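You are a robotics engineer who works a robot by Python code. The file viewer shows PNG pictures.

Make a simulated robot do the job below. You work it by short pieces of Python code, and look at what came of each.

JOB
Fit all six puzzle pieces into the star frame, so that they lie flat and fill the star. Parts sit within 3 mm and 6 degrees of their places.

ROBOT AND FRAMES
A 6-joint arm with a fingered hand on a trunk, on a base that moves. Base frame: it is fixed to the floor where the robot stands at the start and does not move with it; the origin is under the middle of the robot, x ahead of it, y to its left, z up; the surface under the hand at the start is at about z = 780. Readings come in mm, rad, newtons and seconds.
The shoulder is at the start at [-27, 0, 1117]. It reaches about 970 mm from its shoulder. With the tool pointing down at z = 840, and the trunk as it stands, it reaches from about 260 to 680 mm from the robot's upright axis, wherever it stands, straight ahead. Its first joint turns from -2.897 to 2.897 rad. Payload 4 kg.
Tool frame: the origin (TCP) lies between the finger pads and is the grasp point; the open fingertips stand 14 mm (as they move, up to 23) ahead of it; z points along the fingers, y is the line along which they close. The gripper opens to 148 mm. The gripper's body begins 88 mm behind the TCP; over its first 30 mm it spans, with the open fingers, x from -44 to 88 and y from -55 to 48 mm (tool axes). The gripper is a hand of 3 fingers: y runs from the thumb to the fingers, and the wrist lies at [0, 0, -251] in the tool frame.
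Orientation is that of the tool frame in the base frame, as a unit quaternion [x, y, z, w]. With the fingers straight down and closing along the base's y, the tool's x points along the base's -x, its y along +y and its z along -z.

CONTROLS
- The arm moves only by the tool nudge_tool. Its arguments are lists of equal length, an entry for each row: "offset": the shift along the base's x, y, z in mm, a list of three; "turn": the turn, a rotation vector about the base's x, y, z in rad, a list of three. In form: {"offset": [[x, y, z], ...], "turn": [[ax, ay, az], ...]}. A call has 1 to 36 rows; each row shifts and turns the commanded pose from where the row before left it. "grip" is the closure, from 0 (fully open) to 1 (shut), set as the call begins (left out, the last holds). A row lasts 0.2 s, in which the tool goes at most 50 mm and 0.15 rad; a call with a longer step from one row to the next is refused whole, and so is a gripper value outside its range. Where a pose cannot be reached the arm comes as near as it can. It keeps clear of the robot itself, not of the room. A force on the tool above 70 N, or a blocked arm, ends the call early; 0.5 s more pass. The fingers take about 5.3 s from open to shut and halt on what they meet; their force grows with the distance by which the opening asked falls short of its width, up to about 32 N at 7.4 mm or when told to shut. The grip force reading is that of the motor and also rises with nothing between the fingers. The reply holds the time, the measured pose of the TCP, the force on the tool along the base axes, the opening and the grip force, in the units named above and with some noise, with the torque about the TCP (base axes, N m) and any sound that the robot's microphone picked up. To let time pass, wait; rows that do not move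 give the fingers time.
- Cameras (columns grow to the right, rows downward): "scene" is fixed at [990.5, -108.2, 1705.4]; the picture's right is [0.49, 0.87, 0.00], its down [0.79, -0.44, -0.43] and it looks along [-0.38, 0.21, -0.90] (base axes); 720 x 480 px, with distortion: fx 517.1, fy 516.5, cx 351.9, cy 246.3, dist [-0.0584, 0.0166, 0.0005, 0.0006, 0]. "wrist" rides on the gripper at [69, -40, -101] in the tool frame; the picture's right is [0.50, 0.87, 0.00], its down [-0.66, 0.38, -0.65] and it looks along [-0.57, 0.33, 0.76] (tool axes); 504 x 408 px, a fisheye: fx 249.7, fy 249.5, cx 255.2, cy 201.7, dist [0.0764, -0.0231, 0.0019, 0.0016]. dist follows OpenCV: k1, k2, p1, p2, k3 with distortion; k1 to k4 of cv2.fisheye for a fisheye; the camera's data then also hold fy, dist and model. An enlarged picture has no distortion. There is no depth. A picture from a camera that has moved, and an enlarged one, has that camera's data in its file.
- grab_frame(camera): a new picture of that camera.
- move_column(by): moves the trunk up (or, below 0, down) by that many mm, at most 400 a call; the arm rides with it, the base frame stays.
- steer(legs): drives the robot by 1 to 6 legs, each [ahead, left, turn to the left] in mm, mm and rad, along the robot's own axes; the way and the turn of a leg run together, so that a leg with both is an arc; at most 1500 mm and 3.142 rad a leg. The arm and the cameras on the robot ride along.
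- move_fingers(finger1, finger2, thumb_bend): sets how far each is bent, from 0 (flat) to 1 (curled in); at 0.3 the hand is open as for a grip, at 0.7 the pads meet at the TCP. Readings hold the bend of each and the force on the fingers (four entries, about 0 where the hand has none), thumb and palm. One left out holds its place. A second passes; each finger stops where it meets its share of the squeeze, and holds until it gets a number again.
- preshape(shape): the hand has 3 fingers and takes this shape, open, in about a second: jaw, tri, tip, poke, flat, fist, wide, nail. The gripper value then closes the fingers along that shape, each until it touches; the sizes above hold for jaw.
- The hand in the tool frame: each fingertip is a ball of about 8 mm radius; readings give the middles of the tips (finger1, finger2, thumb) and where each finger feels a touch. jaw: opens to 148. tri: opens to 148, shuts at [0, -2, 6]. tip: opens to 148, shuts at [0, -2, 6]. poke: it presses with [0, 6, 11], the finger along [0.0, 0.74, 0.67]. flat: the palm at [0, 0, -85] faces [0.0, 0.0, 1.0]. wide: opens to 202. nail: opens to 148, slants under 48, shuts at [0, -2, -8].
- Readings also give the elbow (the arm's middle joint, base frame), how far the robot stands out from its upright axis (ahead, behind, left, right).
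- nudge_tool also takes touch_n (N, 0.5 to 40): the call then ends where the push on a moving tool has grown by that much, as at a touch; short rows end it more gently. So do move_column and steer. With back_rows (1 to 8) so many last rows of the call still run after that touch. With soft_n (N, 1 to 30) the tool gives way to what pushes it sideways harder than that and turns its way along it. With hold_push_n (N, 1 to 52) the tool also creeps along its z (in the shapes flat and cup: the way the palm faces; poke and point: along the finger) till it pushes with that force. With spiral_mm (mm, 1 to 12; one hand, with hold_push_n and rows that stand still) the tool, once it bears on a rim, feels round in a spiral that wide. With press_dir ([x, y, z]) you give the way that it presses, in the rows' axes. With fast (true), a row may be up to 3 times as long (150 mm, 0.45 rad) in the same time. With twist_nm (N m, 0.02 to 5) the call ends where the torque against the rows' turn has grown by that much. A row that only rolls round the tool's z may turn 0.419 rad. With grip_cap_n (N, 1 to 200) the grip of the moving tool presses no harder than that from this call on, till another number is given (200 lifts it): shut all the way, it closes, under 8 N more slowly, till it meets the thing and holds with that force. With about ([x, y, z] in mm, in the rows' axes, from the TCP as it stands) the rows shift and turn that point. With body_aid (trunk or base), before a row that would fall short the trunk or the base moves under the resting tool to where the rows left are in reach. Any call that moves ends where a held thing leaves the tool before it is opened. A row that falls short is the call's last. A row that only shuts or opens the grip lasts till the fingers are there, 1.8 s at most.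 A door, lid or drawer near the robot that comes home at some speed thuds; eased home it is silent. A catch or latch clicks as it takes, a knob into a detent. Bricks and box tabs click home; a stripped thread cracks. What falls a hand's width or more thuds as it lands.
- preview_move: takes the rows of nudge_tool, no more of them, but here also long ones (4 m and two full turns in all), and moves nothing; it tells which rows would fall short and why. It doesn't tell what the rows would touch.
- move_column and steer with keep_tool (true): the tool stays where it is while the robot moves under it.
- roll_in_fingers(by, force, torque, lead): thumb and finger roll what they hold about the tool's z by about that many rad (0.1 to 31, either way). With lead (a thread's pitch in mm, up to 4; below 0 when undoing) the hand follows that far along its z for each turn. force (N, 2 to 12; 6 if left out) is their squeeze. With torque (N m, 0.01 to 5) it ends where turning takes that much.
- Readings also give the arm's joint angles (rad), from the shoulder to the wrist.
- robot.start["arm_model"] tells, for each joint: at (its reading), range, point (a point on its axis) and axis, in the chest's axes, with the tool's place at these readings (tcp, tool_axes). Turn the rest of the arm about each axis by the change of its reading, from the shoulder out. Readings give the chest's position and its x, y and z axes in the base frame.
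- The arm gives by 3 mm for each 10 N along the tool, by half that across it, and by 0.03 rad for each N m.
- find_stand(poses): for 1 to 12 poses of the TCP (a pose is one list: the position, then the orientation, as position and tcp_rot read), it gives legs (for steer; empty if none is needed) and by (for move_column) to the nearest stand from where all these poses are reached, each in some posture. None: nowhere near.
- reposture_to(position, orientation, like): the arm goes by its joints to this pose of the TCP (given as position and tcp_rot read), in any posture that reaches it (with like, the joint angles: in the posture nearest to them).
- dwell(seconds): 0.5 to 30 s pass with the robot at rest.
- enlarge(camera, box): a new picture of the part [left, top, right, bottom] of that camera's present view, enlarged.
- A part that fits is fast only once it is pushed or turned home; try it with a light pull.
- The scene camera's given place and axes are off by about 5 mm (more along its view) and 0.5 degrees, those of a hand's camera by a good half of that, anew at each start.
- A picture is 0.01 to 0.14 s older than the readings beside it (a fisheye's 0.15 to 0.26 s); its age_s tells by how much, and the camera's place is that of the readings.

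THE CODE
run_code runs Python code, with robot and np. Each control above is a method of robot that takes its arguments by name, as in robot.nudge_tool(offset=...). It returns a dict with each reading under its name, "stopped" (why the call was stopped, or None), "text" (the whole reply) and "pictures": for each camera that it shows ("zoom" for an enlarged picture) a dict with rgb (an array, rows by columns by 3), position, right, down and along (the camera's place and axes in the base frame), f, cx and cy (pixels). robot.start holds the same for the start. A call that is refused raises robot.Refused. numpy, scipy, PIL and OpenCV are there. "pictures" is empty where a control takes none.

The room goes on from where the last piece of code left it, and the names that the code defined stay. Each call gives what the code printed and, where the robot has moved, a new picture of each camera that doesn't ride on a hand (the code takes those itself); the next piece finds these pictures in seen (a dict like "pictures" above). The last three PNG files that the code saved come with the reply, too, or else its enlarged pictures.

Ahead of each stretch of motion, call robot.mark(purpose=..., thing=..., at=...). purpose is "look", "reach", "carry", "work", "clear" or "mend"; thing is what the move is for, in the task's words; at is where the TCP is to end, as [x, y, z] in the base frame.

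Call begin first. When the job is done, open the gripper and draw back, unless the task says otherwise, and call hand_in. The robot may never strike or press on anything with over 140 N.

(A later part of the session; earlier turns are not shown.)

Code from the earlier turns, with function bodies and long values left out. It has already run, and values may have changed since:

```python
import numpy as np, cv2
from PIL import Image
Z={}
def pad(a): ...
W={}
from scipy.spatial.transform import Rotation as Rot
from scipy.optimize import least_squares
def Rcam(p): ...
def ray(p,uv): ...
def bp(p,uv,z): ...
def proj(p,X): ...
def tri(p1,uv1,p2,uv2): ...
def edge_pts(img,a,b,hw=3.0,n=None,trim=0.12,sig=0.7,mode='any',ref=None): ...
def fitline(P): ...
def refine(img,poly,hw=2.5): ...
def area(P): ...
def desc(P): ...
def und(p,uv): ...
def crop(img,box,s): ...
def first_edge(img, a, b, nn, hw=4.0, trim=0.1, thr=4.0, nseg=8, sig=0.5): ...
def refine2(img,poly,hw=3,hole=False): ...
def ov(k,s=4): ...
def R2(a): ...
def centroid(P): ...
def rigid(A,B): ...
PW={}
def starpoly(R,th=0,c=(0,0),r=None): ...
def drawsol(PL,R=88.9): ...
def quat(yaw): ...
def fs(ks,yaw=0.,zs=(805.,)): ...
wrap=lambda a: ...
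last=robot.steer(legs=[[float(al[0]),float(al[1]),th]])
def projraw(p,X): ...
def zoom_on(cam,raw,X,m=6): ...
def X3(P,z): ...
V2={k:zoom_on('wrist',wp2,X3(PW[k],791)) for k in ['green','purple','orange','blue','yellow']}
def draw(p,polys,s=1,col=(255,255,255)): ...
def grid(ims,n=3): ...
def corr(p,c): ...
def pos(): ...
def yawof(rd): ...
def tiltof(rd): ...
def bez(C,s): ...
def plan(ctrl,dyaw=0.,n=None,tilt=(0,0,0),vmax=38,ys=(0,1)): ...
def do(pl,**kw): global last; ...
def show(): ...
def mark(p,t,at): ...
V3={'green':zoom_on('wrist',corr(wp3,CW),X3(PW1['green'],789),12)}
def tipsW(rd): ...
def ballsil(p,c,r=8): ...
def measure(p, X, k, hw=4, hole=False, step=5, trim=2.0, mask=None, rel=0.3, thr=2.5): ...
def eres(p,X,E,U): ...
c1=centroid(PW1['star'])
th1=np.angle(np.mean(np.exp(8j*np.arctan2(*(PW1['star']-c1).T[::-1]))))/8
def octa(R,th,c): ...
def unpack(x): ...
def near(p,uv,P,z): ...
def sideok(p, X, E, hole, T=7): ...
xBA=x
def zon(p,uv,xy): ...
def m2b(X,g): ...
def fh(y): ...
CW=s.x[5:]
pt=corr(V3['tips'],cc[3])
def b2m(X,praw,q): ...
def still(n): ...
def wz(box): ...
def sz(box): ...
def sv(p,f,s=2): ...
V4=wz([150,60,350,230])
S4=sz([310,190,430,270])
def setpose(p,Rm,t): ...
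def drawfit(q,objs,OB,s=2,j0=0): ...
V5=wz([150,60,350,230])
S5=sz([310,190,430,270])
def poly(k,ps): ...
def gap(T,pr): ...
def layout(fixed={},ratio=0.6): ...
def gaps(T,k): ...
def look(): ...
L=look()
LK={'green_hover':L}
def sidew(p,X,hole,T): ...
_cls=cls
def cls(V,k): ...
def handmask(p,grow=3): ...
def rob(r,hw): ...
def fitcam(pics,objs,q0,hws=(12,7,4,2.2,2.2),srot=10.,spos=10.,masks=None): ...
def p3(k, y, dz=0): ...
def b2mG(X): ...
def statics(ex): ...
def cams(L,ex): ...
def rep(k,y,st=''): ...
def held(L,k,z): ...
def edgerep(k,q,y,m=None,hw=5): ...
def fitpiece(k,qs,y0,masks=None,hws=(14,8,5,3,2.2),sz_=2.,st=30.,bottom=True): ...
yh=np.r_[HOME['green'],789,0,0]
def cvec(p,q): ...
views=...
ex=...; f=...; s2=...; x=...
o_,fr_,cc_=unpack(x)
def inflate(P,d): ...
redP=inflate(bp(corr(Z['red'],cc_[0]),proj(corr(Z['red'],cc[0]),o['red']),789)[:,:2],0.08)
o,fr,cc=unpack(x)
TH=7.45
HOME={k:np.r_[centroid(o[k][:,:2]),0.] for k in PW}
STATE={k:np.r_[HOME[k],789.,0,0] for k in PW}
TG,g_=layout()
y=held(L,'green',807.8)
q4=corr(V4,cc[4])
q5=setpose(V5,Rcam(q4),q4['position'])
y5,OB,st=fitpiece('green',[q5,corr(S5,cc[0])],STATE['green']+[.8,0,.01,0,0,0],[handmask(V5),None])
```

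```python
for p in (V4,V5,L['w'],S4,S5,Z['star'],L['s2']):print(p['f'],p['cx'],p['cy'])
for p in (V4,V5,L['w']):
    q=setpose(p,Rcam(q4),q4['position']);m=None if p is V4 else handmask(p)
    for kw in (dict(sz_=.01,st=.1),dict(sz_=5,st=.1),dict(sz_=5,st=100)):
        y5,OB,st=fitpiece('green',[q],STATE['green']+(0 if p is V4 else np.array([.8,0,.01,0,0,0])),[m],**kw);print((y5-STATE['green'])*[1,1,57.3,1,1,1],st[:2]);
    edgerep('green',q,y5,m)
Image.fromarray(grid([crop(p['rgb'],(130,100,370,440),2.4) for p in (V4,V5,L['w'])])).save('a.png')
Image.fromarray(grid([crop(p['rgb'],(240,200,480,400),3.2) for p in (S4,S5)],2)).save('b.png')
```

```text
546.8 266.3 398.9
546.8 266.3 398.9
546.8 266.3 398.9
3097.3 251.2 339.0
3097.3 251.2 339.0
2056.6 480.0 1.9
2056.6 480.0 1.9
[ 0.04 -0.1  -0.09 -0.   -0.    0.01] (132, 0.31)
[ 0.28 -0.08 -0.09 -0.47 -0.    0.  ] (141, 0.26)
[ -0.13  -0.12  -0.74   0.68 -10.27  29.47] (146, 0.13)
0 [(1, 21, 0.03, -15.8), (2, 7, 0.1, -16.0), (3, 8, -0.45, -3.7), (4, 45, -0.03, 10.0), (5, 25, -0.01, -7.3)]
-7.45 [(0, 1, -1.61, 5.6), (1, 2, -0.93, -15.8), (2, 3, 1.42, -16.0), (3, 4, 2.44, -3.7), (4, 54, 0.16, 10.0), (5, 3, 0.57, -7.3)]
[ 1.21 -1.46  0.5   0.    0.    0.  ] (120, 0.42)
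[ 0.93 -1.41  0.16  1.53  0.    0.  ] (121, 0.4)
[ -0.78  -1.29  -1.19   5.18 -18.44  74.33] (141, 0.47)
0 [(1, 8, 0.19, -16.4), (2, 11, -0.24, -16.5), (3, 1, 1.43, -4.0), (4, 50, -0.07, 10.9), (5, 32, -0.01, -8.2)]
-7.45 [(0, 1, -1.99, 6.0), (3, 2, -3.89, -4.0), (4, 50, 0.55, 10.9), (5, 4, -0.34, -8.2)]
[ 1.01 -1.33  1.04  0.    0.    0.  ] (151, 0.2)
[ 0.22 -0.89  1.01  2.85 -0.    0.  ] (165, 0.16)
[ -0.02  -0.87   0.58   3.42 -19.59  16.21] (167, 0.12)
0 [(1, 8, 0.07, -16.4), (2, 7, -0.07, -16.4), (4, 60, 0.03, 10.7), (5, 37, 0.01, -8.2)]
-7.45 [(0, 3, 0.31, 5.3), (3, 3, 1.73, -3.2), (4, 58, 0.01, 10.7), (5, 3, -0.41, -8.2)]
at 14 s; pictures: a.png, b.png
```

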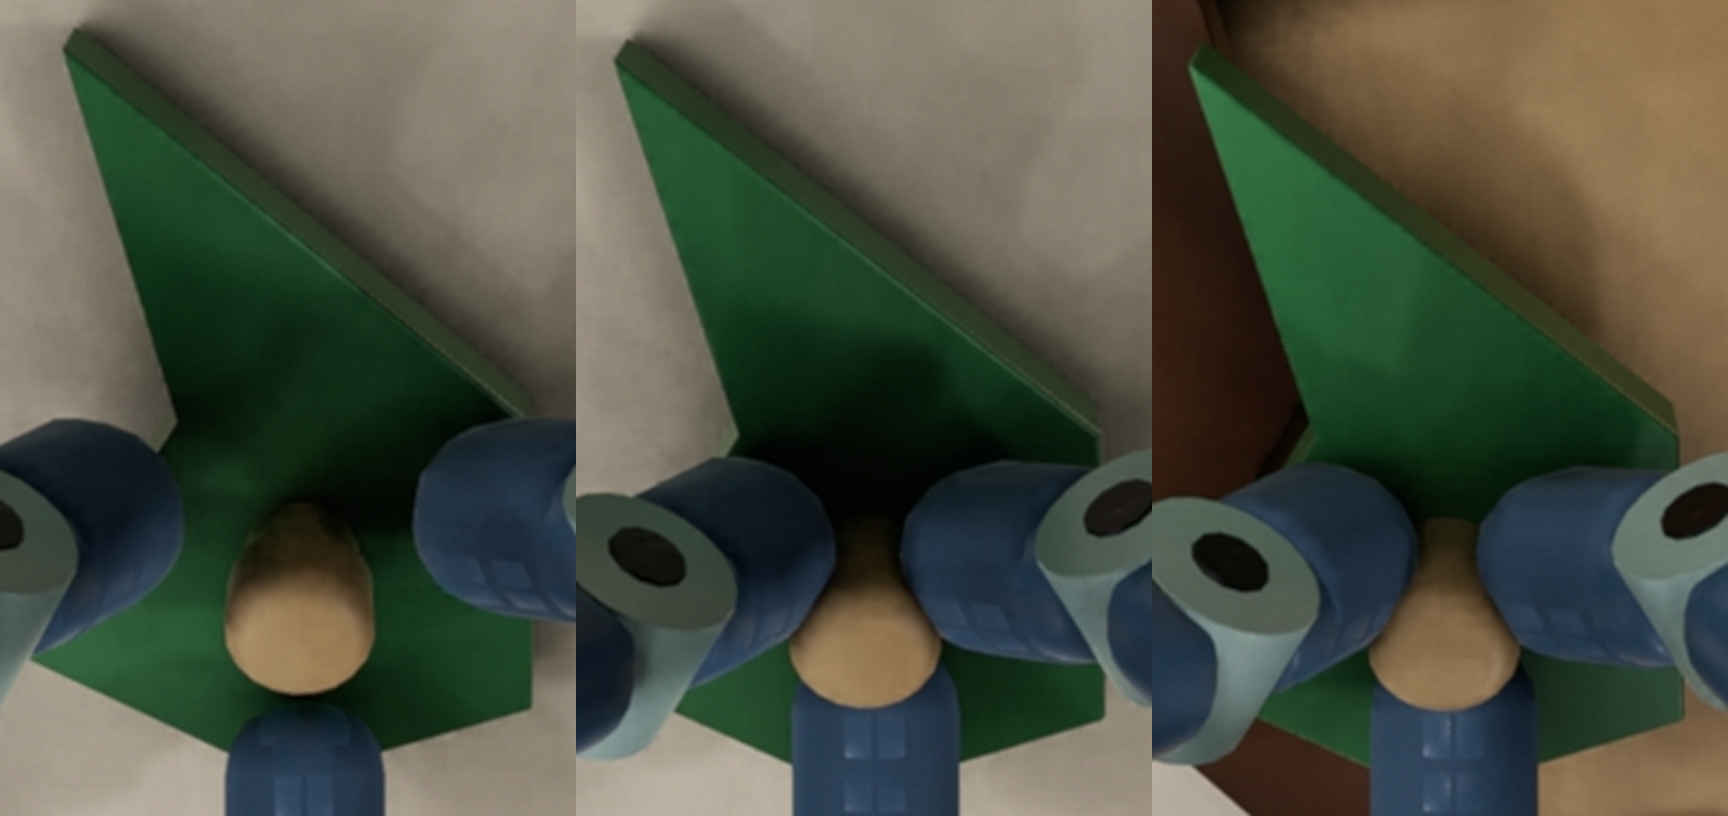

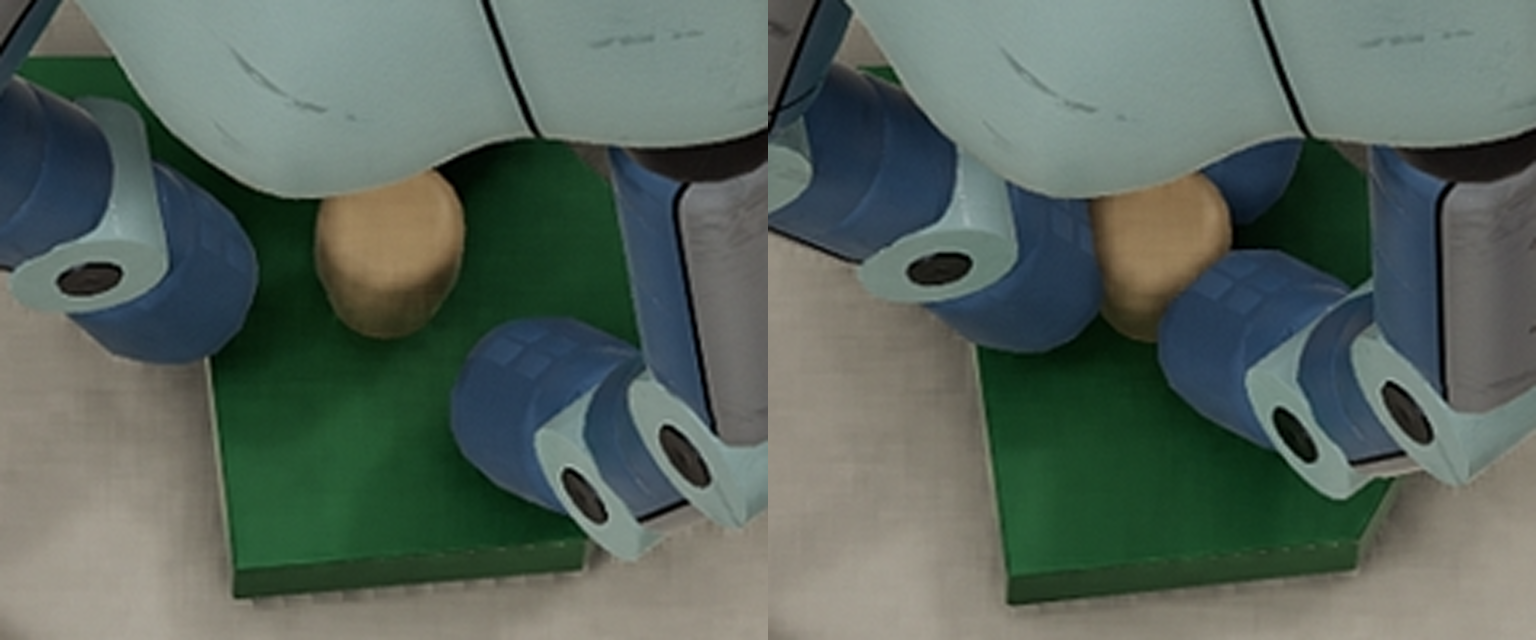

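```python
def lower(dxy,dyaw,dz,touch=3.5):
    fz=np.array([.06,.12,.2,.22,.18,.12,.1]);fx=np.array([.55,.45,0,0,0,0,0])
    return do(dict(offset=np.c_[fx*dxy[0],fx*dxy[1],-fz*dz].tolist(),turn=np.c_[0*fx,0*fx,fx*dyaw].tolist()),touch_n=touch)
lower([-0.6,-0.4],np.radians(-0.3),13.0)
Lh=L;L=look();LK['green_down']=L;cams(L,'green');print('moved',L['qw'][0]['position']-Lh['qw'][0]['position'],Rot.from_matrix(Rcam(L['qw'][0])@Rcam(Lh['qw'][0]).T).as_rotvec()*1000)
def held(L,k,z,sz_=0.05,st_=1):
    y0=np.r_[TG[k],z,0,0]
    y,OB,st=fitpiece(k,[L['qw'][0]],y0,[L['mk'][0]],sz_=sz_,st=st_);rep(k,y,st[:2])
    y2,OB,st=fitpiece(k,[L['qw'][0],L['qs'][0]],np.r_[y[:3],z,0,0],[L['mk'][0],None],hws=(6,4,3),sz_=2,st=st_);rep(k,y2,st[:2])
    y,OB,st=fitpiece(k,[L['qw'][0],L['qs'][0]],np.r_[y[:3],z,0,0],[L['mk'][0],None],hws=(6,4,3),sz_=sz_,st=st_);rep(k,y,st[:2])
    edgerep(k,L['qw'][0],y,L['mk'][0]);edgerep(k,L['qs'][0],y)
    ob=statics(k)+[(p3(k,y),0,0)]
    Image.fromarray(drawfit(L['qw'][0],ob,OB+[b for b in L['OBw'] if b[0]==0])).save('a.png');Image.fromarray(drawfit(L['qs'][0],ob,OB,j0=1,s=1.5)).save('b.png')
    return y
y=held(L,'green',795.5);gaps({'green':y[:3]},'green');sv(L['w'],'a');sv(L['s'],'b',1.5)
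```

```text
t 15.5 pos [750.9, -13.0, 813.8] yaw 41.47 tilt [-0.45 -4.45] F [0.1, -0.7, 0.8] T [-0.02, 0.01, 0.02] w 12.1 gf 16.2 stop stopped in row 7: the force on the tool changed by as much as was asked; the commanded pose now lies on the row's line, as far along as the tool got
  tips [[10.2, 6.0, 5.1], [-11.4, 6.6, 5.2], [0.2, -13.8, 5.5]] [13.7, 13.6, 0.1, 0.1, 15.4, 0.0] q [0.115, 0.663, 0.0, 1.841, 0.031, 0.494, -2.157]
wrist [1.87 0.78 0.1 ] [ 2.27 -0.58  0.06] (401, 0.12)
scene [ 0.    0.   -0.   -0.03 -0.04 -0.35] (444, 0.13)
moved [ -0.54   0.19 -13.12] [-3.13 -5.62 -0.15]
green xy [754.6  -12.32] yaw 62.60 z 795.54 tilt [0.39 0.02] | to go [-0.17 -0.28] -0.14 deg (135, 0.33)
green xy [754.42 -12.58] yaw 62.56 z 796.32 tilt [-0.36  0.15] | to go [ 0.01 -0.02] -0.10 deg (186, 0.24)
green xy [754.56 -12.35] yaw 62.55 z 795.62 tilt [-0.7   0.03] | to go [-0.12 -0.25] -0.09 deg (180, 0.41)
0 [(1, 8, 1.42, -16.1), (2, 8, 0.64, -16.1), (4, 59, -0.22, 10.5), (5, 36, 0.3, -8.2)]
-7.45 [(0, 3, -3.17, 4.7), (3, 3, 2.85, -2.7), (4, 45, 0.59, 10.5), (5, 3, -2.78, -8.2)]
0 [(0, 10, -0.15, 5.6), (1, 17, -1.08, 2.7), (4, 16, 1.18, -4.7), (5, 8, -0.85, 6.4)]
-7.45 [(0, 1, -0.65, 5.6), (1, 18, -3.69, 2.7), (4, 2, 4.88, -4.7)]
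    0 frame [0.65 0.77]    1 frame [0.28 0.31]    5 frame [0.4  0.38]
at 15 s; pictures: scene, a.png, b.png
```

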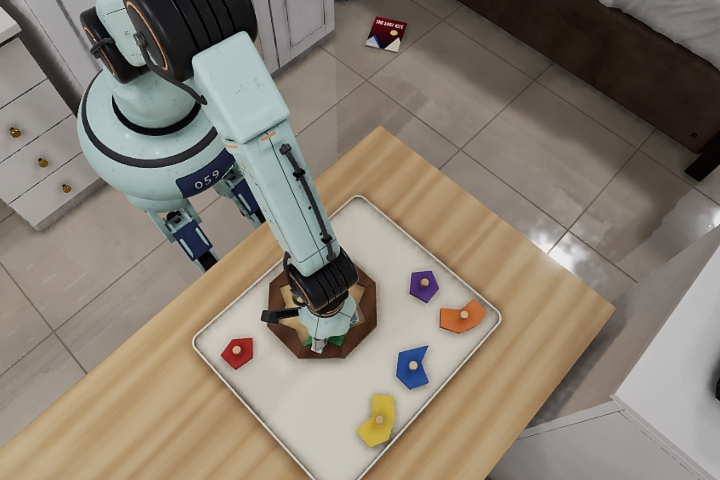

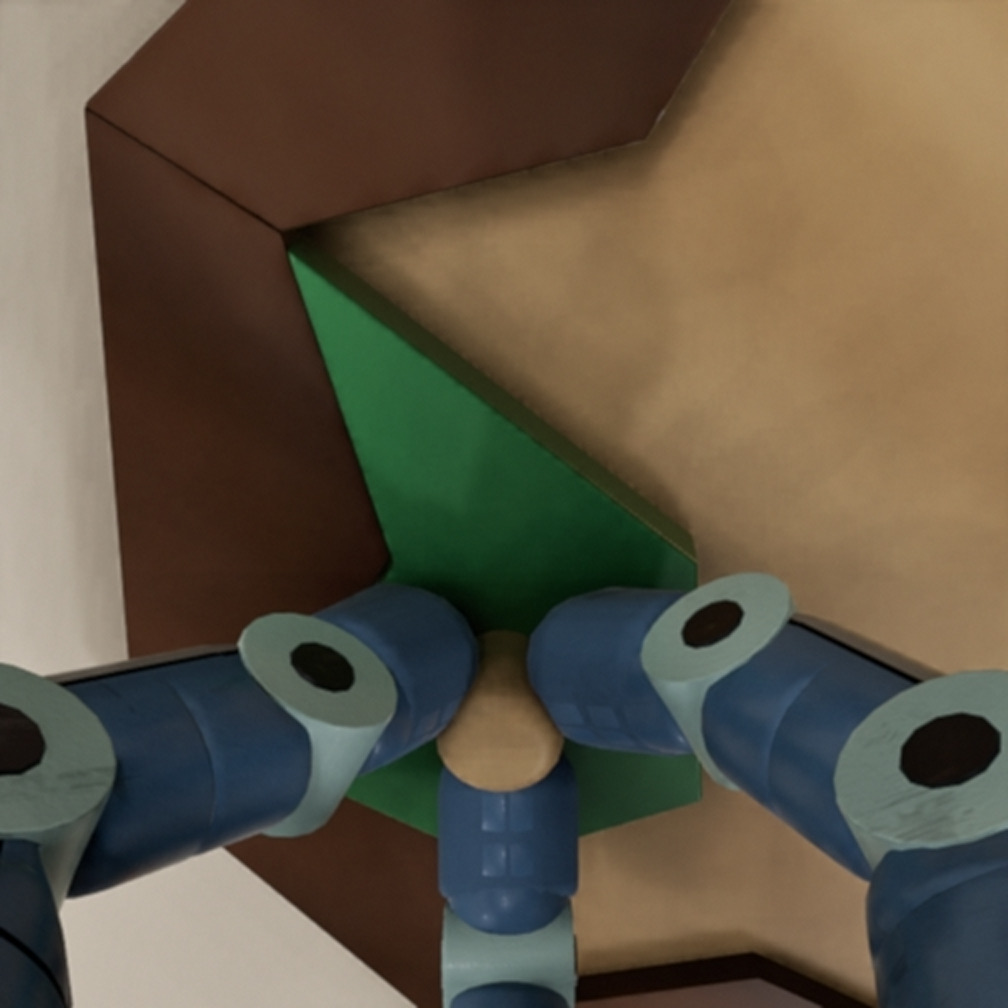

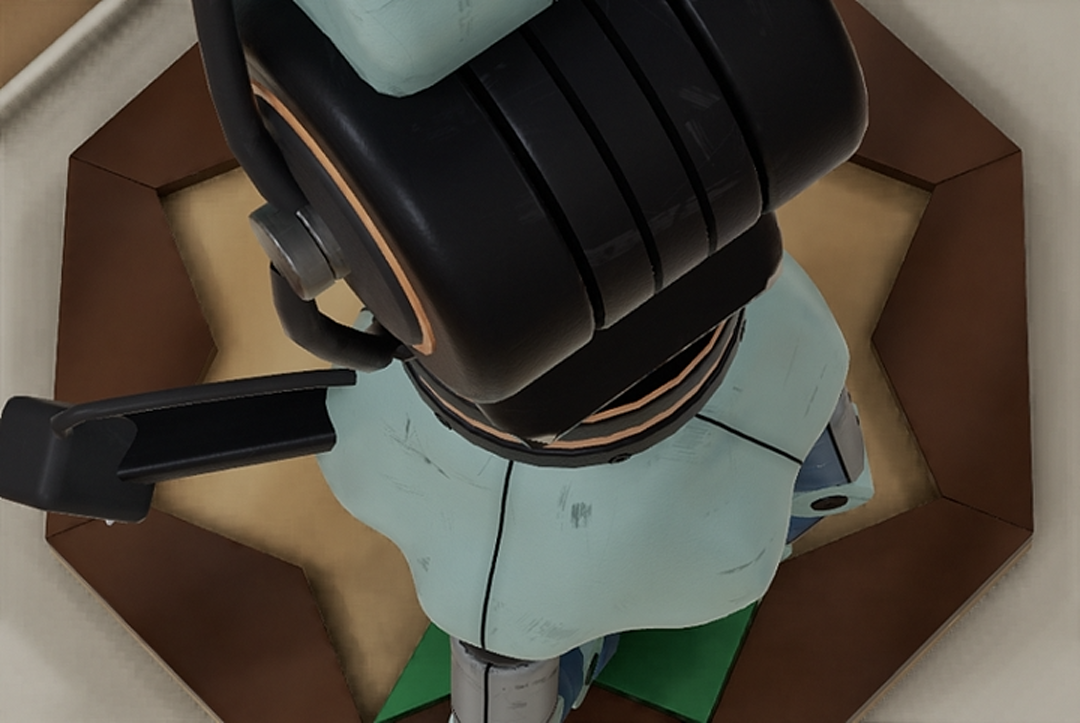

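```python
STATE['green']=np.r_[y[:3],795.6,0,0];q=L['qw'][0];KC=Rcam(q).T@(np.r_[y[:2],q['position'][2]-119.3]-q['position']);print(KC,q['position'])
OFF=pos()[:2]-y[:2];print(OFF)
def m2t(xy):return (np.array(xy)-[754.56,-12.35])*0.993+[750.9,-13.5]
def release_and_reach(prev,k,yaw):
    mark('clear',prev+' puzzle piece',pos()+[0,0,30]);do(still(1),grip=0.82)
    p0=pos();t=np.r_[m2t(HOME[k][:2]),831.]
    pl=plan([p0+[0,0,55],p0+[0,0,62],np.r_[t[:2],868],t],np.radians(yaw)-yawof(last),n=12,ys=(0.12,0.95));r=robot.preview_move(**pl);print(r['text'].split('\n')[0])
    assert 'every row is in reach' in r['text']
    mark('reach',k+' puzzle piece',np.r_[t[:2],807]);do(pl)
def pickview(k):
    L=look();a=corr(L['w'],CW);q0=setpose(L['w'],Rcam(a),b2mG(a['position']))
    qw,c,OB,st=fitcam([L['w'],L['wide']],statics(None),q0,hws=(20,12,7,4,2.2),srot=4);print(qw[0]['position']-q0['position'],c[3:],st)
    q=qw[0];d=np.r_[HOME[k][:2],789]-(q['position']+Rcam(q)@KC);print('to go',d);L['qw']=qw
    Image.fromarray(drawfit(q,statics(None),OB,s=1.6)).save('a.png');sv(L['s'],'b',1.5);LK[k+'_pick']=L;return d
release_and_reach('green','blue',41.5);d=pickview('blue')
```

```text
[ -3.9  -17.36 142.8 ] [724.43 -86.96 914.1 ]
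[-3.66 -0.65]
t 16.8 pos [750.5, -12.8, 814.4] yaw 41.47 tilt [ 0.25 -6.32] F [-0.3, 0.1, 3.0] T [0.05, 0.03, 0.02] w 27.9 gf 0.1 stop None
  tips [[19.3, 11.2, 6.2], [-18.8, 10.4, 6.3], [0.1, -20.9, 5.9]] [1.5, 1.3, 0.1, 0.0, 0.1, 0.0] q [0.115, 0.661, 0.0, 1.841, 0.033, 0.494, -2.159]
every row is in reach
t 19.5 pos [878.5, 83.3, 832.0] yaw 41.47 tilt [-0.45 -4.45] F [0.1, -0.2, -0.2] T [0.0, -0.01, -0.02] w 26.4 gf 0.1 stop None
  tips [[18.3, 10.6, 7.0], [-18.1, 10.5, 5.7], [0.1, -20.9, 5.9]] [0.1, 0.0, 0.0, 0.0, 0.0, 0.0] q [-0.002, 0.925, 0.0, 1.173, -0.003, 0.902, -2.012]
[0.98 0.87 3.86] [ 3.09 -1.55 -1.73] (292, 0.26)
to go [ -0.19   0.88 -26.05]
at 20 s; pictures: scene, a.png, b.png
```

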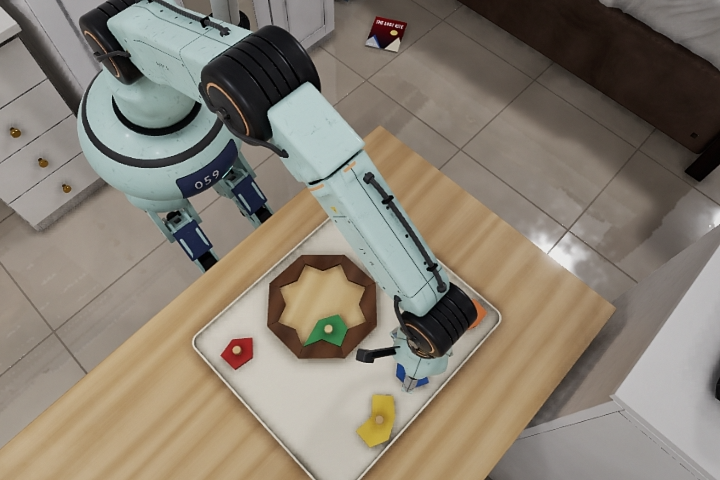

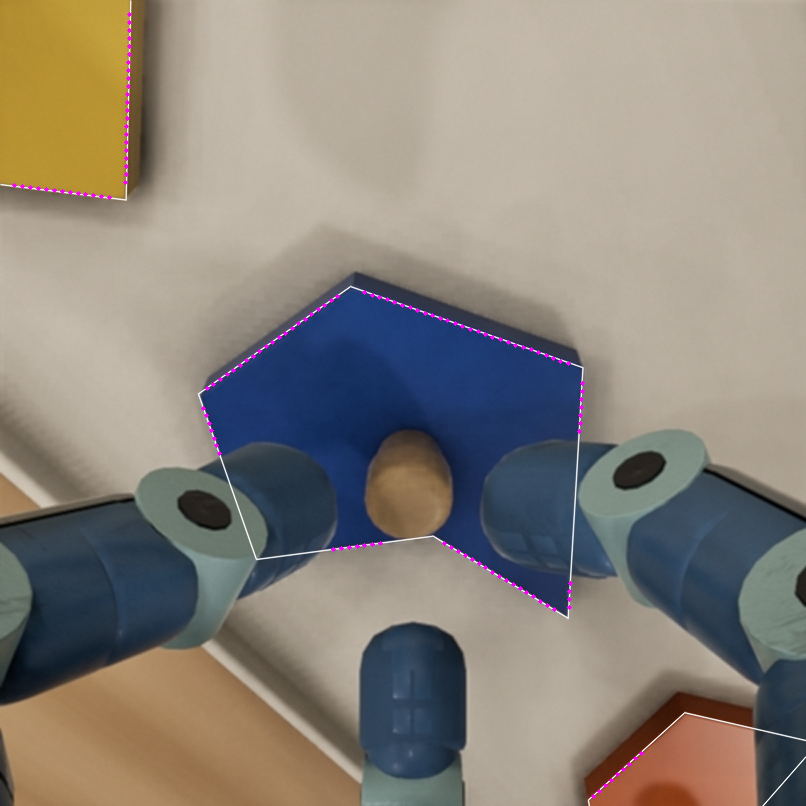

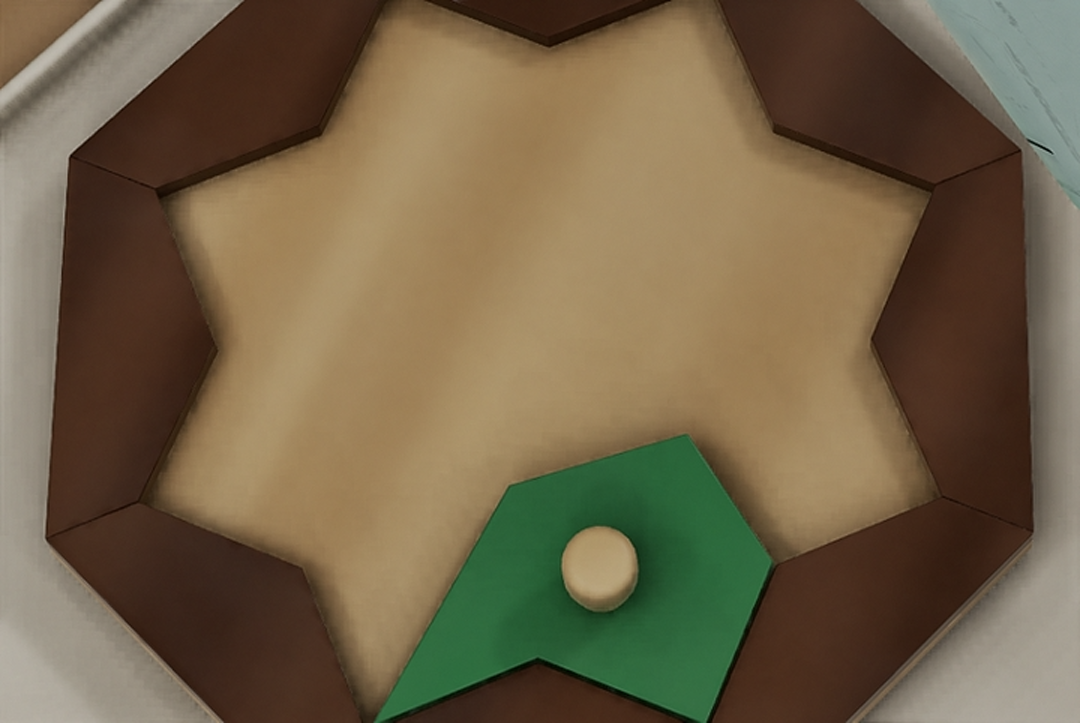

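```python
PLACED=['green']
def survey(ks=None,z=795.6):
    ps=[sz([262,250,382,330]),sz([262,285,382,365])]
    qs,c,OB,st=fitcam(ps,[(o['in'],'frame',True),(o['out'],'frame',False)][1:],corr(ps[0],cc[0]),hws=(5,3,2.2),spos=0.05);print('scene',c[3:],st)
    for k in ks or PLACED:
        y,OB,st=fitpiece(k,qs,np.r_[STATE[k][:3],z,0,0],hws=(5,3,2.2),sz_=.02,st=.5);STATE[k]=y;rep(k,y,st[:2])
    for k in ks or PLACED:print(k,end='');gaps({j:STATE[j][:3] for j in PLACED},k)
    return qs
qs=survey();edgerep('green',qs[1],STATE['green'],hw=3)
def grasp(k,d):
    t=pos()+d+[0,0,1.0];do(plan([t+[0,0,14],t],n=5),touch_n=5)
    Lg=dict(w=wz([150,60,350,230]),wide=wz([90,20,420,290]),rd=last);LK[k+'_at']=Lg
    assert last['stopped'] is None
    do(still(1),grip=1.0,grip_cap_n=16);Lg['w2']=wz([150,60,350,230])
    q=LK[k+'_pick']['qw'][0];q0=setpose(q,Rcam(q),q['position']+d+[0,0,1.0])
    qw,c,OB,st=fitcam([Lg['w'],Lg['wide']],statics(None),q0,hws=(9,6,4,2.2),srot=3,spos=.7);print('at',qw[0]['position']-q0['position'],c[3:],st);Lg['qw']=qw
    y,OB,st=fitpiece(k,[setpose(Lg['w2'],Rcam(qw[0]),qw[0]['position'])],STATE[k],[handmask(Lg['w2'])],sz_=.02,st=.5);print('gripped',(y-STATE[k])*[1,1,57.3,1,1,1],st[:2]);Lg['y']=y;Lg['h']=qw[0]['position'][2]-789;print('h',Lg['h'])
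    Image.fromarray(grid([draw(qw[0],[p3(k,STATE[k])],1.5),draw(setpose(Lg['w2'],Rcam(qw[0]),qw[0]['position']),[p3(k,y)],1.5)],2)).save('a.png')
grasp('blue',d)
```

```text
scene [-0.01 -0.05  0.06] (337, 0.08)
green xy [754.27 -12.63] yaw 62.48 z 795.60 tilt [0.02 0.07] | to go [0.16 0.03] -0.02 deg (236, 0.14)
green    0 frame [0.62 0.69]    1 frame [0.7  0.69]    5 frame [0.72 0.65]
0 [(0, 27, 0.06, 5.6), (1, 26, -0.11, 2.7), (2, 23, -0.25, -3.8), (3, 28, 0.09, -7.2), (4, 43, 0.0, -4.7), (5, 26, 0.34, 6.4)]
-7.45 [(0, 20, -1.69, 5.6), (1, 23, -2.69, 2.7), (5, 26, -2.15, 6.4)]
t 21.1 pos [878.0, 85.0, 806.5] yaw 41.47 tilt [-0.45 -4.45] F [-0.4, 0.9, 3.3] T [-0.01, 0.06, -0.02] w 26.6 gf 0.2 stop None
  tips [[18.1, 10.1, 5.8], [-18.1, 10.5, 5.7], [0.1, -20.9, 5.9]] [2.7, 0.0, 0.0, 0.1, 0.0, 0.0] q [-0.003, 0.967, 0.0, 1.162, -0.003, 0.869, -2.011]
t 22.8 pos [878.3, 84.9, 805.3] yaw 41.47 tilt [ 0.25 -6.32] F [-0.2, 0.0, -0.2] T [0.0, 0.0, -0.03] w 16.8 gf 10.6 stop None
  tips [[6.9, 3.9, 3.1], [-13.3, 8.1, 4.0], [0.2, -11.9, 3.3]] [9.0, 10.6, 0.0, 0.0, 9.8, 0.1] q [-0.003, 0.967, 0.0, 1.164, -0.003, 0.866, -2.011]
at [-0.37  0.27  0.12] [5.01 2.   4.56] (197, 0.3)
gripped [-1.05  2.08  4.13 -0.    0.01  0.  ] (15, 0.39)
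h 120.7068251217421
at 23 s; pictures: scene, a.png
```

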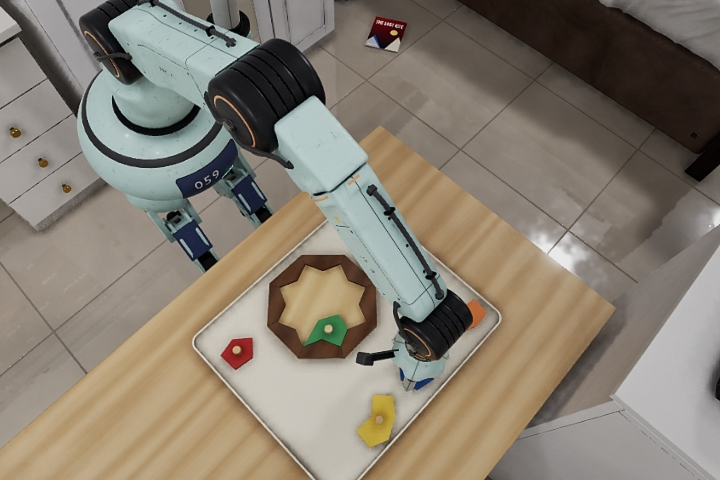

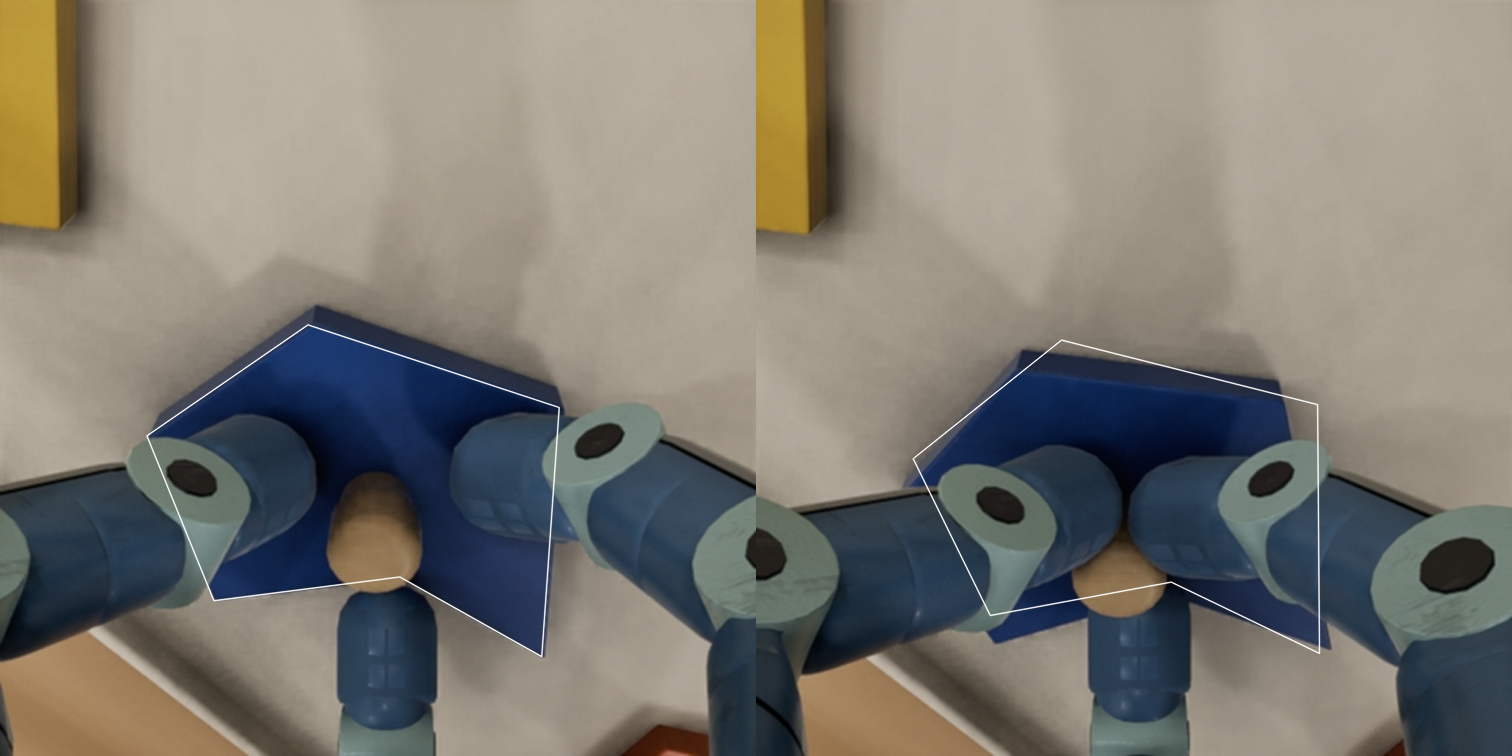

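```python
print(last['text'])
Lg=LK['blue_at'];wd2=wz([90,20,420,290]);zz=wz([195,135,315,232])
qw,c,OB,st=fitcam([Lg['w2'],wd2,zz],statics('blue'),Lg['qw'][0],hws=(9,6,4,2.2),srot=2,spos=1);print(qw[0]['position']-Lg['qw'][0]['position'],c,st)
_cls0=_cls
def _cls(V,k):
    if k=='blue':
        h,s,v=cv2.cvtColor((np.clip(V,0,255)/255).astype(np.float32).reshape(1,-1,3),cv2.COLOR_RGB2HSV)[0].T
        return (h>214)&(h<235)&(s>.42)&(v>.18)
    return _cls0(V,k)
Sb=corr(sz([353,327,473,407]),cc[0])
y0=STATE['blue']+[1,3.5,np.radians(13),0,0,0]
for kw in (dict(sz_=.02,st=.5),dict(sz_=3,st=.5),dict(sz_=3,st=100)):
    y,OB,st=fitpiece('blue',[qw[0],Sb],y0,[handmask(qw[0]),None],**kw);print((y-STATE['blue'])*[1,1,57.3,1,1,1],st)
    edgerep('blue',qw[0],y,handmask(qw[0]));edgerep('blue',Sb,y)
Image.fromarray(draw(qw[2],[p3('blue',y)],2)).save('a.png');Image.fromarray(drawfit(Sb,[(p3('blue',y),0,0)],OB,j0=1)).save('b.png')
```

```text
time_s: 22.8
position: [878.3, 84.9, 805.3]
tcp_rot: [-0.354, 0.935, -0.001, 0.003]
contact_force: [-0.2, 0.0, -0.2]
mean force: [-0.17, 0.11, 2.27]
wrist_torque: [0.0, 0.0, -0.03]
grip_width: 16.8
grasp_force: 10.6
shape: jaw
bend: [0.71, 0.66, 0.66]
finger forces: [9.0, 10.6, 0.0, 0.0, 9.8, 0.1]
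fingertips: [[6.9, 3.9, 3.1], [-13.3, 8.1, 4.0], [0.2, -11.9, 3.3]]
touch: [[2.8, 3.0, 4.2], [-10.8, 4.0, 5.0], [-2.0, -6.5, 4.1]]
joint angles: [-0.003, 0.967, 0.0, 1.164, -0.003, 0.866, -2.011]
elbow: [599.7, 5.4, 1251.6]
joints allow a turn about the tool's z of: [4.887, -0.873]
trunk travel left (down, up): [-267.0, 50.0]
robot x, y, heading: [287.2, -86.4, 0.284]
stands out: [664.0, 283.0, 341.0, 260.0]
chest position: [233.8, -101.2, 1120.6]
chest axes: [[0.9515, 0.2741, -0.1399], [-0.2768, 0.9609, 0.0], [0.1344, 0.0387, 0.9902]]
[-0.25  0.56 -1.15] [ 0.42 -0.41  1.17  0.3   0.86 -0.2 ] (137, 0.16)
[ 0.98  0.73 16.21 -0.    0.01 -0.  ] (22, 0.22, array([0.09, 0.1 , 0.01, 0.02, 0.5 , 0.5 ]))
0 [(0, 6, -3.88, 4.1), (2, 7, 4.03, -14.7), (4, 7, -0.01, 0.3), (5, 24, 1.49, 13.2)]
-7.45 [(2, 1, 3.58, -14.7), (4, 8, -0.27, 0.3)]
0 [(0, 6, -0.62, 5.3), (1, 5, 4.35, 1.6)]
-7.45 [(1, 12, 3.45, 1.6)]
[ 1.7  -6.16 12.   13.2   0.04 -0.01] (47, 0.11, array([0.07, 0.25, 0.  , 0.43, 0.5 , 0.5 ]))
0 [(2, 12, 0.14, -16.9), (3, 19, -4.91, -16.7), (4, 9, 0.05, -0.9), (5, 34, -0.04, 14.8)]
-7.45 [(2, 5, 4.01, -16.9), (4, 9, 0.81, -0.9)]
0 [(1, 2, 1.29, 2.1), (2, 2, 0.82, -5.7)]
-7.45 [(1, 1, 1.25, 2.1), (2, 1, -1.76, -5.7)]
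[  1.76   5.08  11.46  -4.96 185.63 -60.28] (95, 0.35, array([ 0.09,  0.13,  0.  ,  0.29,  7.5 , 10.4 ]))
0 [(0, 27, -0.16, 5.4), (2, 11, -0.22, -14.9), (3, 21, 0.83, -14.3), (4, 10, -0.05, -0.8), (5, 33, 0.36, 12.2)]
-7.45 [(0, 26, -1.53, 5.4), (2, 5, -0.94, -14.9), (4, 9, 1.82, -0.8)]
0 [(0, 6, 1.24, 5.3), (1, 27, 3.56, 1.9), (5, 14, 1.71, 2.7)]
-7.45 [(0, 6, -0.44, 5.3), (1, 27, -0.13, 1.9), (2, 1, -2.26, -5.8), (5, 14, 3.78, 2.7)]
at 23 s; pictures: a.png, b.png
```

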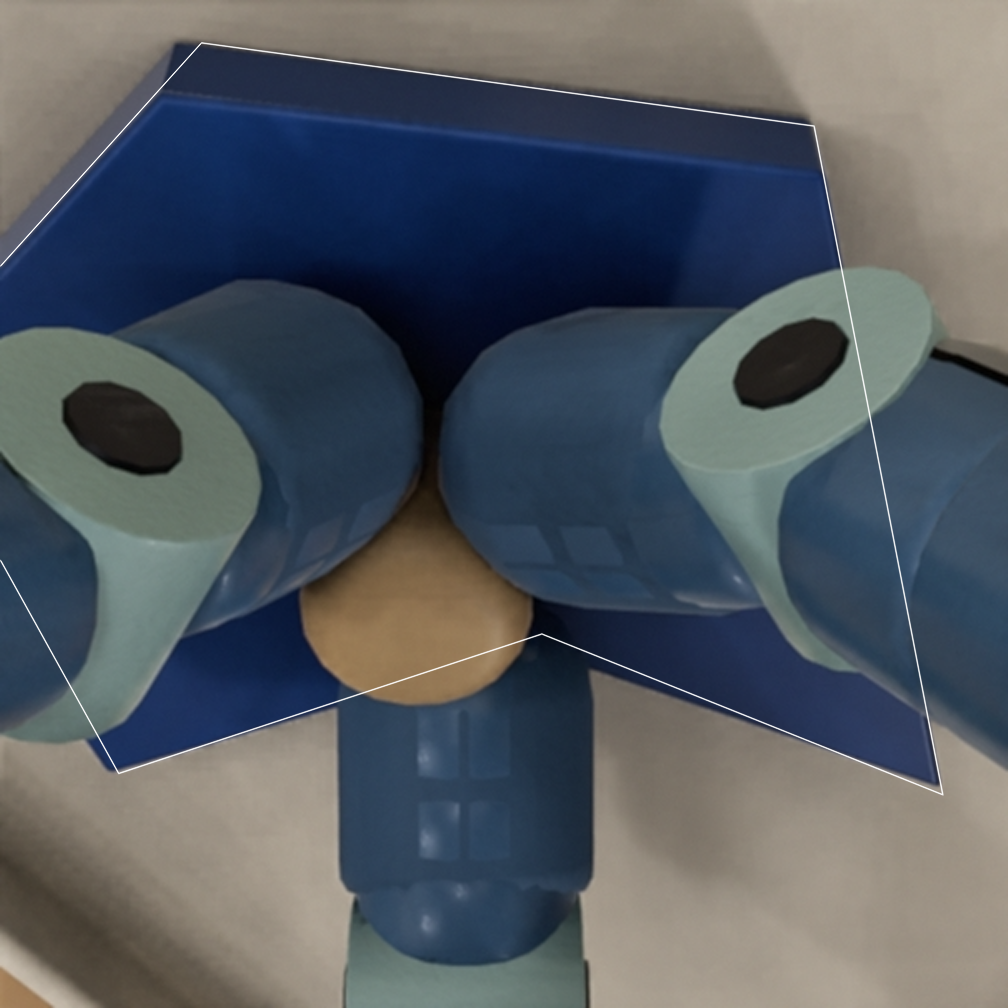

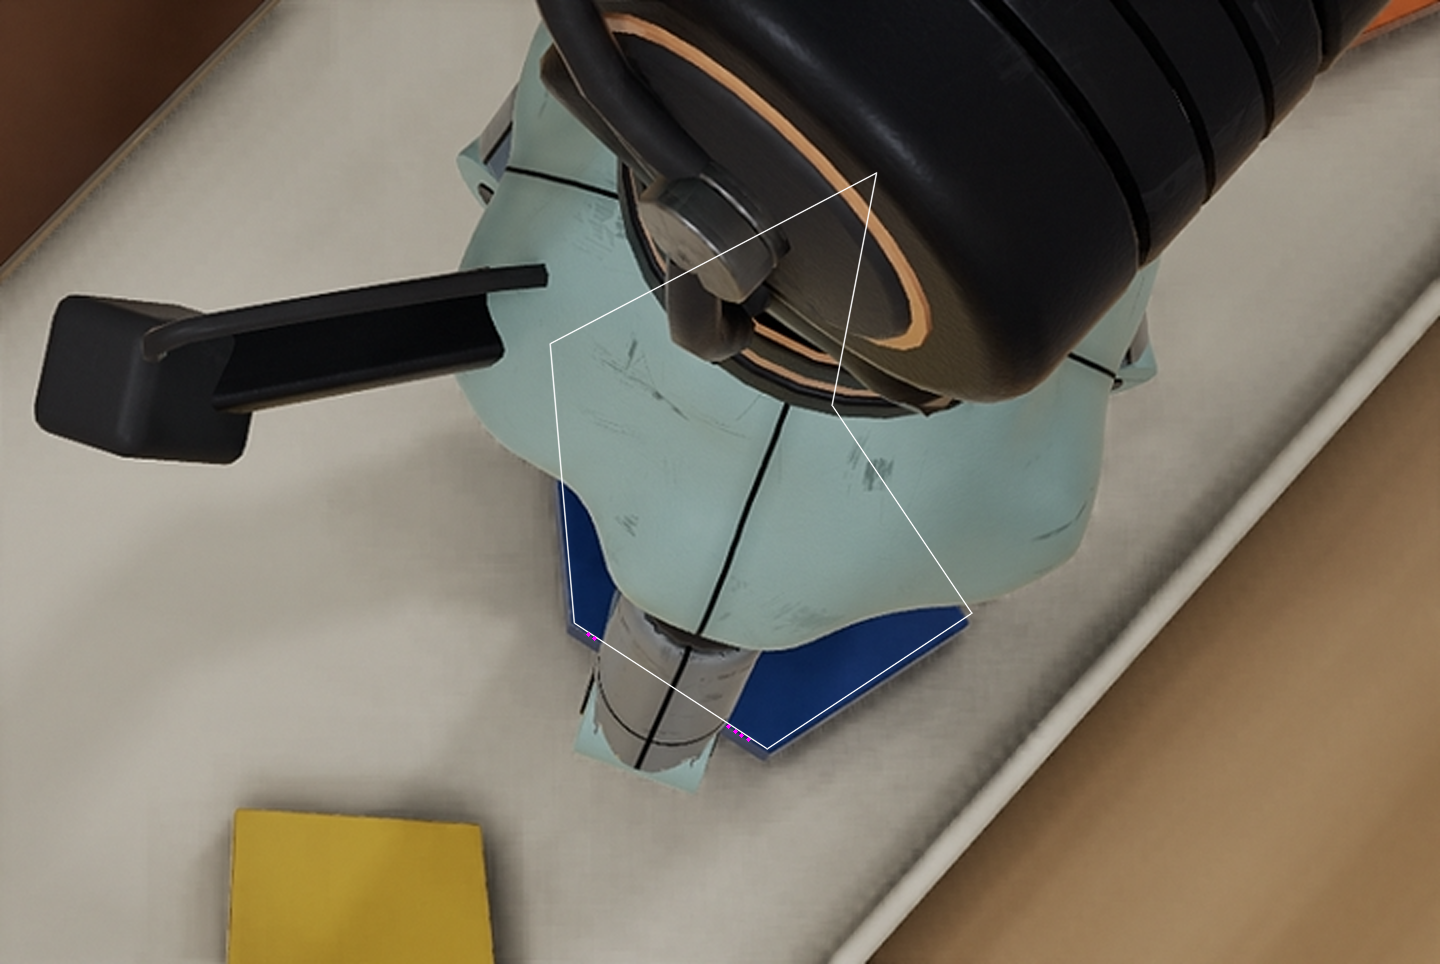

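```python
def cornerfit(k,y0,obs,free=True):
    ids=[[np.linalg.norm(proj(q,p3(k,y0))-u,axis=1).argmin() for u in U] for q,U in obs]
    def f(y):return np.r_[np.concatenate([(proj(q,p3(k,y)[i])-U).ravel() for (q,U),i in zip(obs,ids)]),(y-y0)[3:]/([5,200,200] if free else [.01,.1,.1])]
    s=least_squares(f,y0,x_scale=[1,1,.02,1,20,20]);return s.x,s.fun
h2=lambda U:(np.array(U)+.5)/2-.5
for fr_ in (False,True):
    y,r_=cornerfit('blue',y0,[(qw[2],h2([(163,96),(822,172),(941,789),(107,771)])),(Sb,h2([(768,752),(971,620),(574,630)]))],fr_);print((y-STATE['blue'])*[1,1,57.3,1,1,1],r_)
y,OB,st=fitpiece('blue',[qw[0],Sb],y,[handmask(qw[0]),None],hws=(4,3,2.2),sz_=3,st=100);print((y-STATE['blue'])*[1,1,57.3,1,1,1],st)
edgerep('blue',qw[0],y,handmask(qw[0]));edgerep('blue',Sb,y)
Image.fromarray(draw(qw[2],[p3('blue',y),p3('blue',y,-TH)],2)).save('a.png')
```

```text
[ 2.35  4.19 11.81  0.    0.01  0.  ] [ 0.27 -0.06 -2.5   0.46 -4.27 -3.71  2.08 -1.25  0.86 -2.02  0.62 -1.03  0.35 -6.41  0.21  0.11  0.05]
[ 2.26  3.78 12.04  0.78 11.61 11.56] [-1.67 -1.51 -2.3   0.32 -1.74  0.55  1.74 -0.04  0.14 -1.76 -0.14 -1.49 -0.57 -5.88  0.16  0.06  0.06]
[  1.35   2.18  11.31   4.09 -44.9    6.64] (147, 0.32, array([0.15, 0.22, 0.  , 0.45, 6.75, 6.77]))
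0 [(0, 23, -0.3, 6.3), (2, 12, 0.02, -15.7), (3, 20, 0.13, -15.2), (4, 5, -0.46, -1.2), (5, 42, -0.44, 14.2)]
-7.45 [(2, 7, 3.65, -15.7), (3, 4, -4.21, -15.2), (4, 6, -2.08, -1.2), (5, 40, 0.28, 14.2)]
0 [(0, 7, 2.62, 5.3), (5, 14, -3.42, 2.7)]
-7.45 [(0, 4, -3.39, 5.3), (1, 12, 4.6, 2.1), (2, 2, -0.45, -5.7)]
at 23 s; pictures: a.png
```

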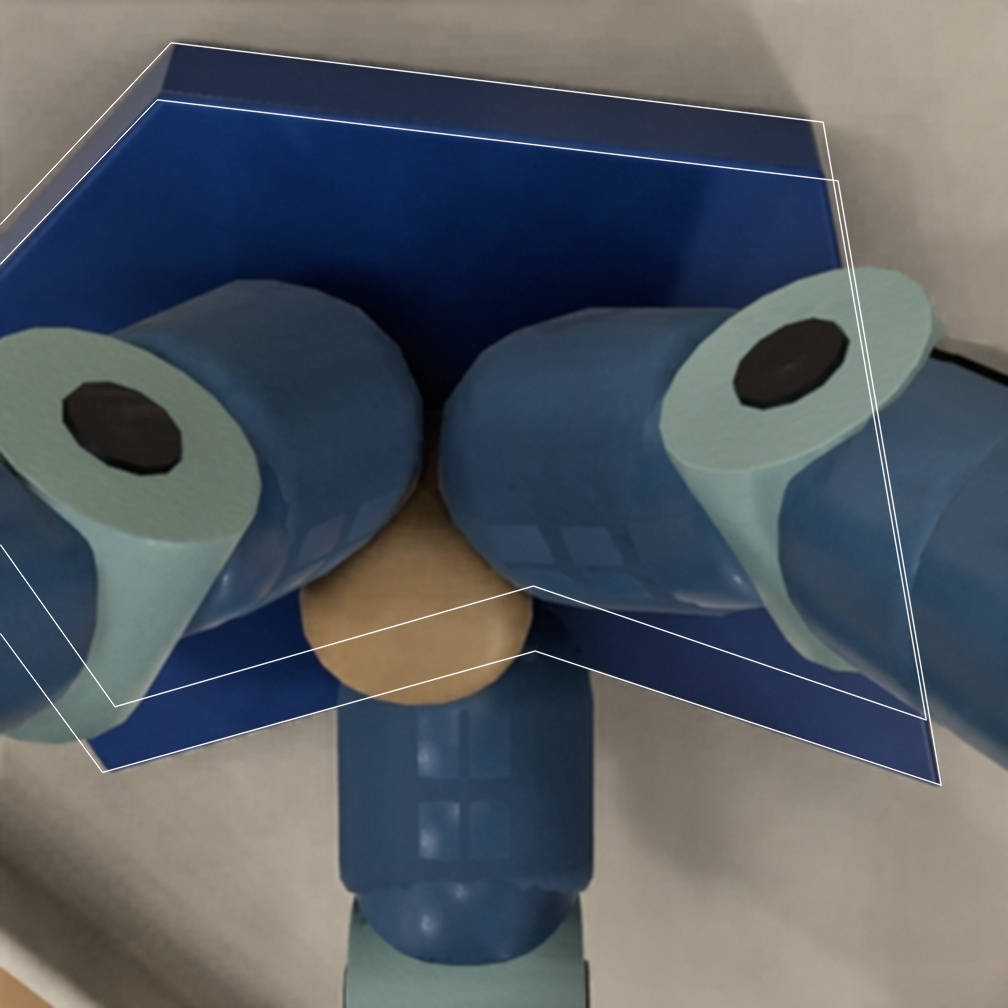

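```python
def carry(k,yg,e=(0,0),dz=17.0,hi=50,tgt=None):
    tgt=TG[k] if tgt is None else tgt
    p0=pos();dy=wrap(tgt[2]-yg[2]);e=np.array(e,float);t=np.r_[p0[:2]+(tgt[:2]-yg[:2])*0.993+e-R2(dy)@e,p0[2]+dz]
    pl=plan([p0+[0,0,hi+20],p0+[0,0,hi+10],np.r_[t[:2],p0[2]+hi+10],np.r_[t[:2],p0[2]+hi+15],t],dy,n=14,ys=(0.06,0.93));r=robot.preview_move(**pl);print(r['text'].split('\n')[0],len(pl['offset']))
    assert 'every row is in reach' in r['text']
    # clearance of the carried piece over the other knobs
    P=np.cumsum(pl['offset'],0);A=np.cumsum(pl['turn'],0)[:,2];worst=99
    for p,a in zip(P,A):
        Q=poly(k,np.r_[yg[:2]-e+p[:2]/0.993+R2(a)@e,yg[2]+a]).astype(np.float32);zb=781.5+p[2]
        for j in PW:
            if j!=k:worst=min(worst,max(-cv2.pointPolygonTest(Q,tuple(map(float,STATE[j][:2])),True)-8,zb-(STATE[j][3]+16)))
    print('knob clearance',round(worst,1));assert worst>5
    mark('carry',k+' puzzle piece',t-[0,0,10]);do(pl)
yg=STATE['blue']+[2.3,3.9,np.radians(11.9),0,0,0]
carry('blue',yg,(2.4,3.6),dz=16.5)
L=look();LK['blue_hover']=L;cams(L,'blue');print(L['qw'][0]['position']);y=held(L,'blue',L['qw'][0]['position'][2]-118.2);gaps({'blue':y[:3],'green':STATE['green'][:3]},'blue')
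Image.fromarray(drawfit(L['qw'][1],statics('blue'),L['OBw'],j0=1)).save('c.png')
```

```text
every row is in reach 31
knob clearance 13.6
t 29.3 pos [703.6, -45.3, 821.1] yaw -102.02 tilt [0.3  2.81] F [-0.9, -0.6, -0.2] T [0.0, -0.01, -0.01] w 16.9 gf 11.0 stop None
  tips [[6.9, 3.9, 3.1], [-14.7, 7.0, 5.0], [0.9, -13.6, 3.9]] [6.1, 9.0, 0.0, 0.1, 7.4, 0.0] q [0.173, 0.574, 0.0, 2.025, 0.059, 0.405, 0.264]
wrist [-4.24 -1.81  2.28] [-0.02  6.23  5.31] (323, 0.28)
scene [-0.   -0.   -0.   -0.09  0.08  0.87] (487, 0.18)
[683.32  31.25 923.97]
blue xy [704.07 -51.3 ] yaw -134.11 z 805.77 tilt [ 0.7  -0.11] | to go [4.82 0.66] 2.60 deg (123, 0.63)
blue xy [704.28 -50.  ] yaw -133.81 z 807.75 tilt [1.06 0.04] | to go [ 4.61 -0.64] 2.31 deg (187, 0.51)
blue xy [704.26 -50.81] yaw -133.50 z 805.86 tilt [ 0.91 -0.98] | to go [4.63 0.17] 1.99 deg (200, 0.65)
0 [(0, 16, 0.16, 6.8), (2, 11, -0.33, -15.6), (3, 19, 2.27, -14.8), (4, 6, -0.7, -1.6), (5, 38, -2.72, 13.9)]
-7.45 [(0, 7, -4.19, 6.8), (1, 1, 2.34, -13.0), (3, 4, -3.09, -14.8), (4, 6, 0.26, -1.6), (5, 39, 0.32, 13.9)]
0 [(3, 25, -2.19, 0.1), (4, 37, 0.38, 5.1)]
-7.45 [(2, 8, -1.93, 5.5), (3, 26, -2.29, 0.1), (4, 37, -4.74, 5.1), (5, 4, -3.43, -3.4)]
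    1 frame [-2.36 -3.68]    2 frame [4.48 3.23]    3 frame [-0.55 -1.83]    4 green [6.19 4.19]
at 29 s; pictures: scene, a.png, b.png, c.png
```

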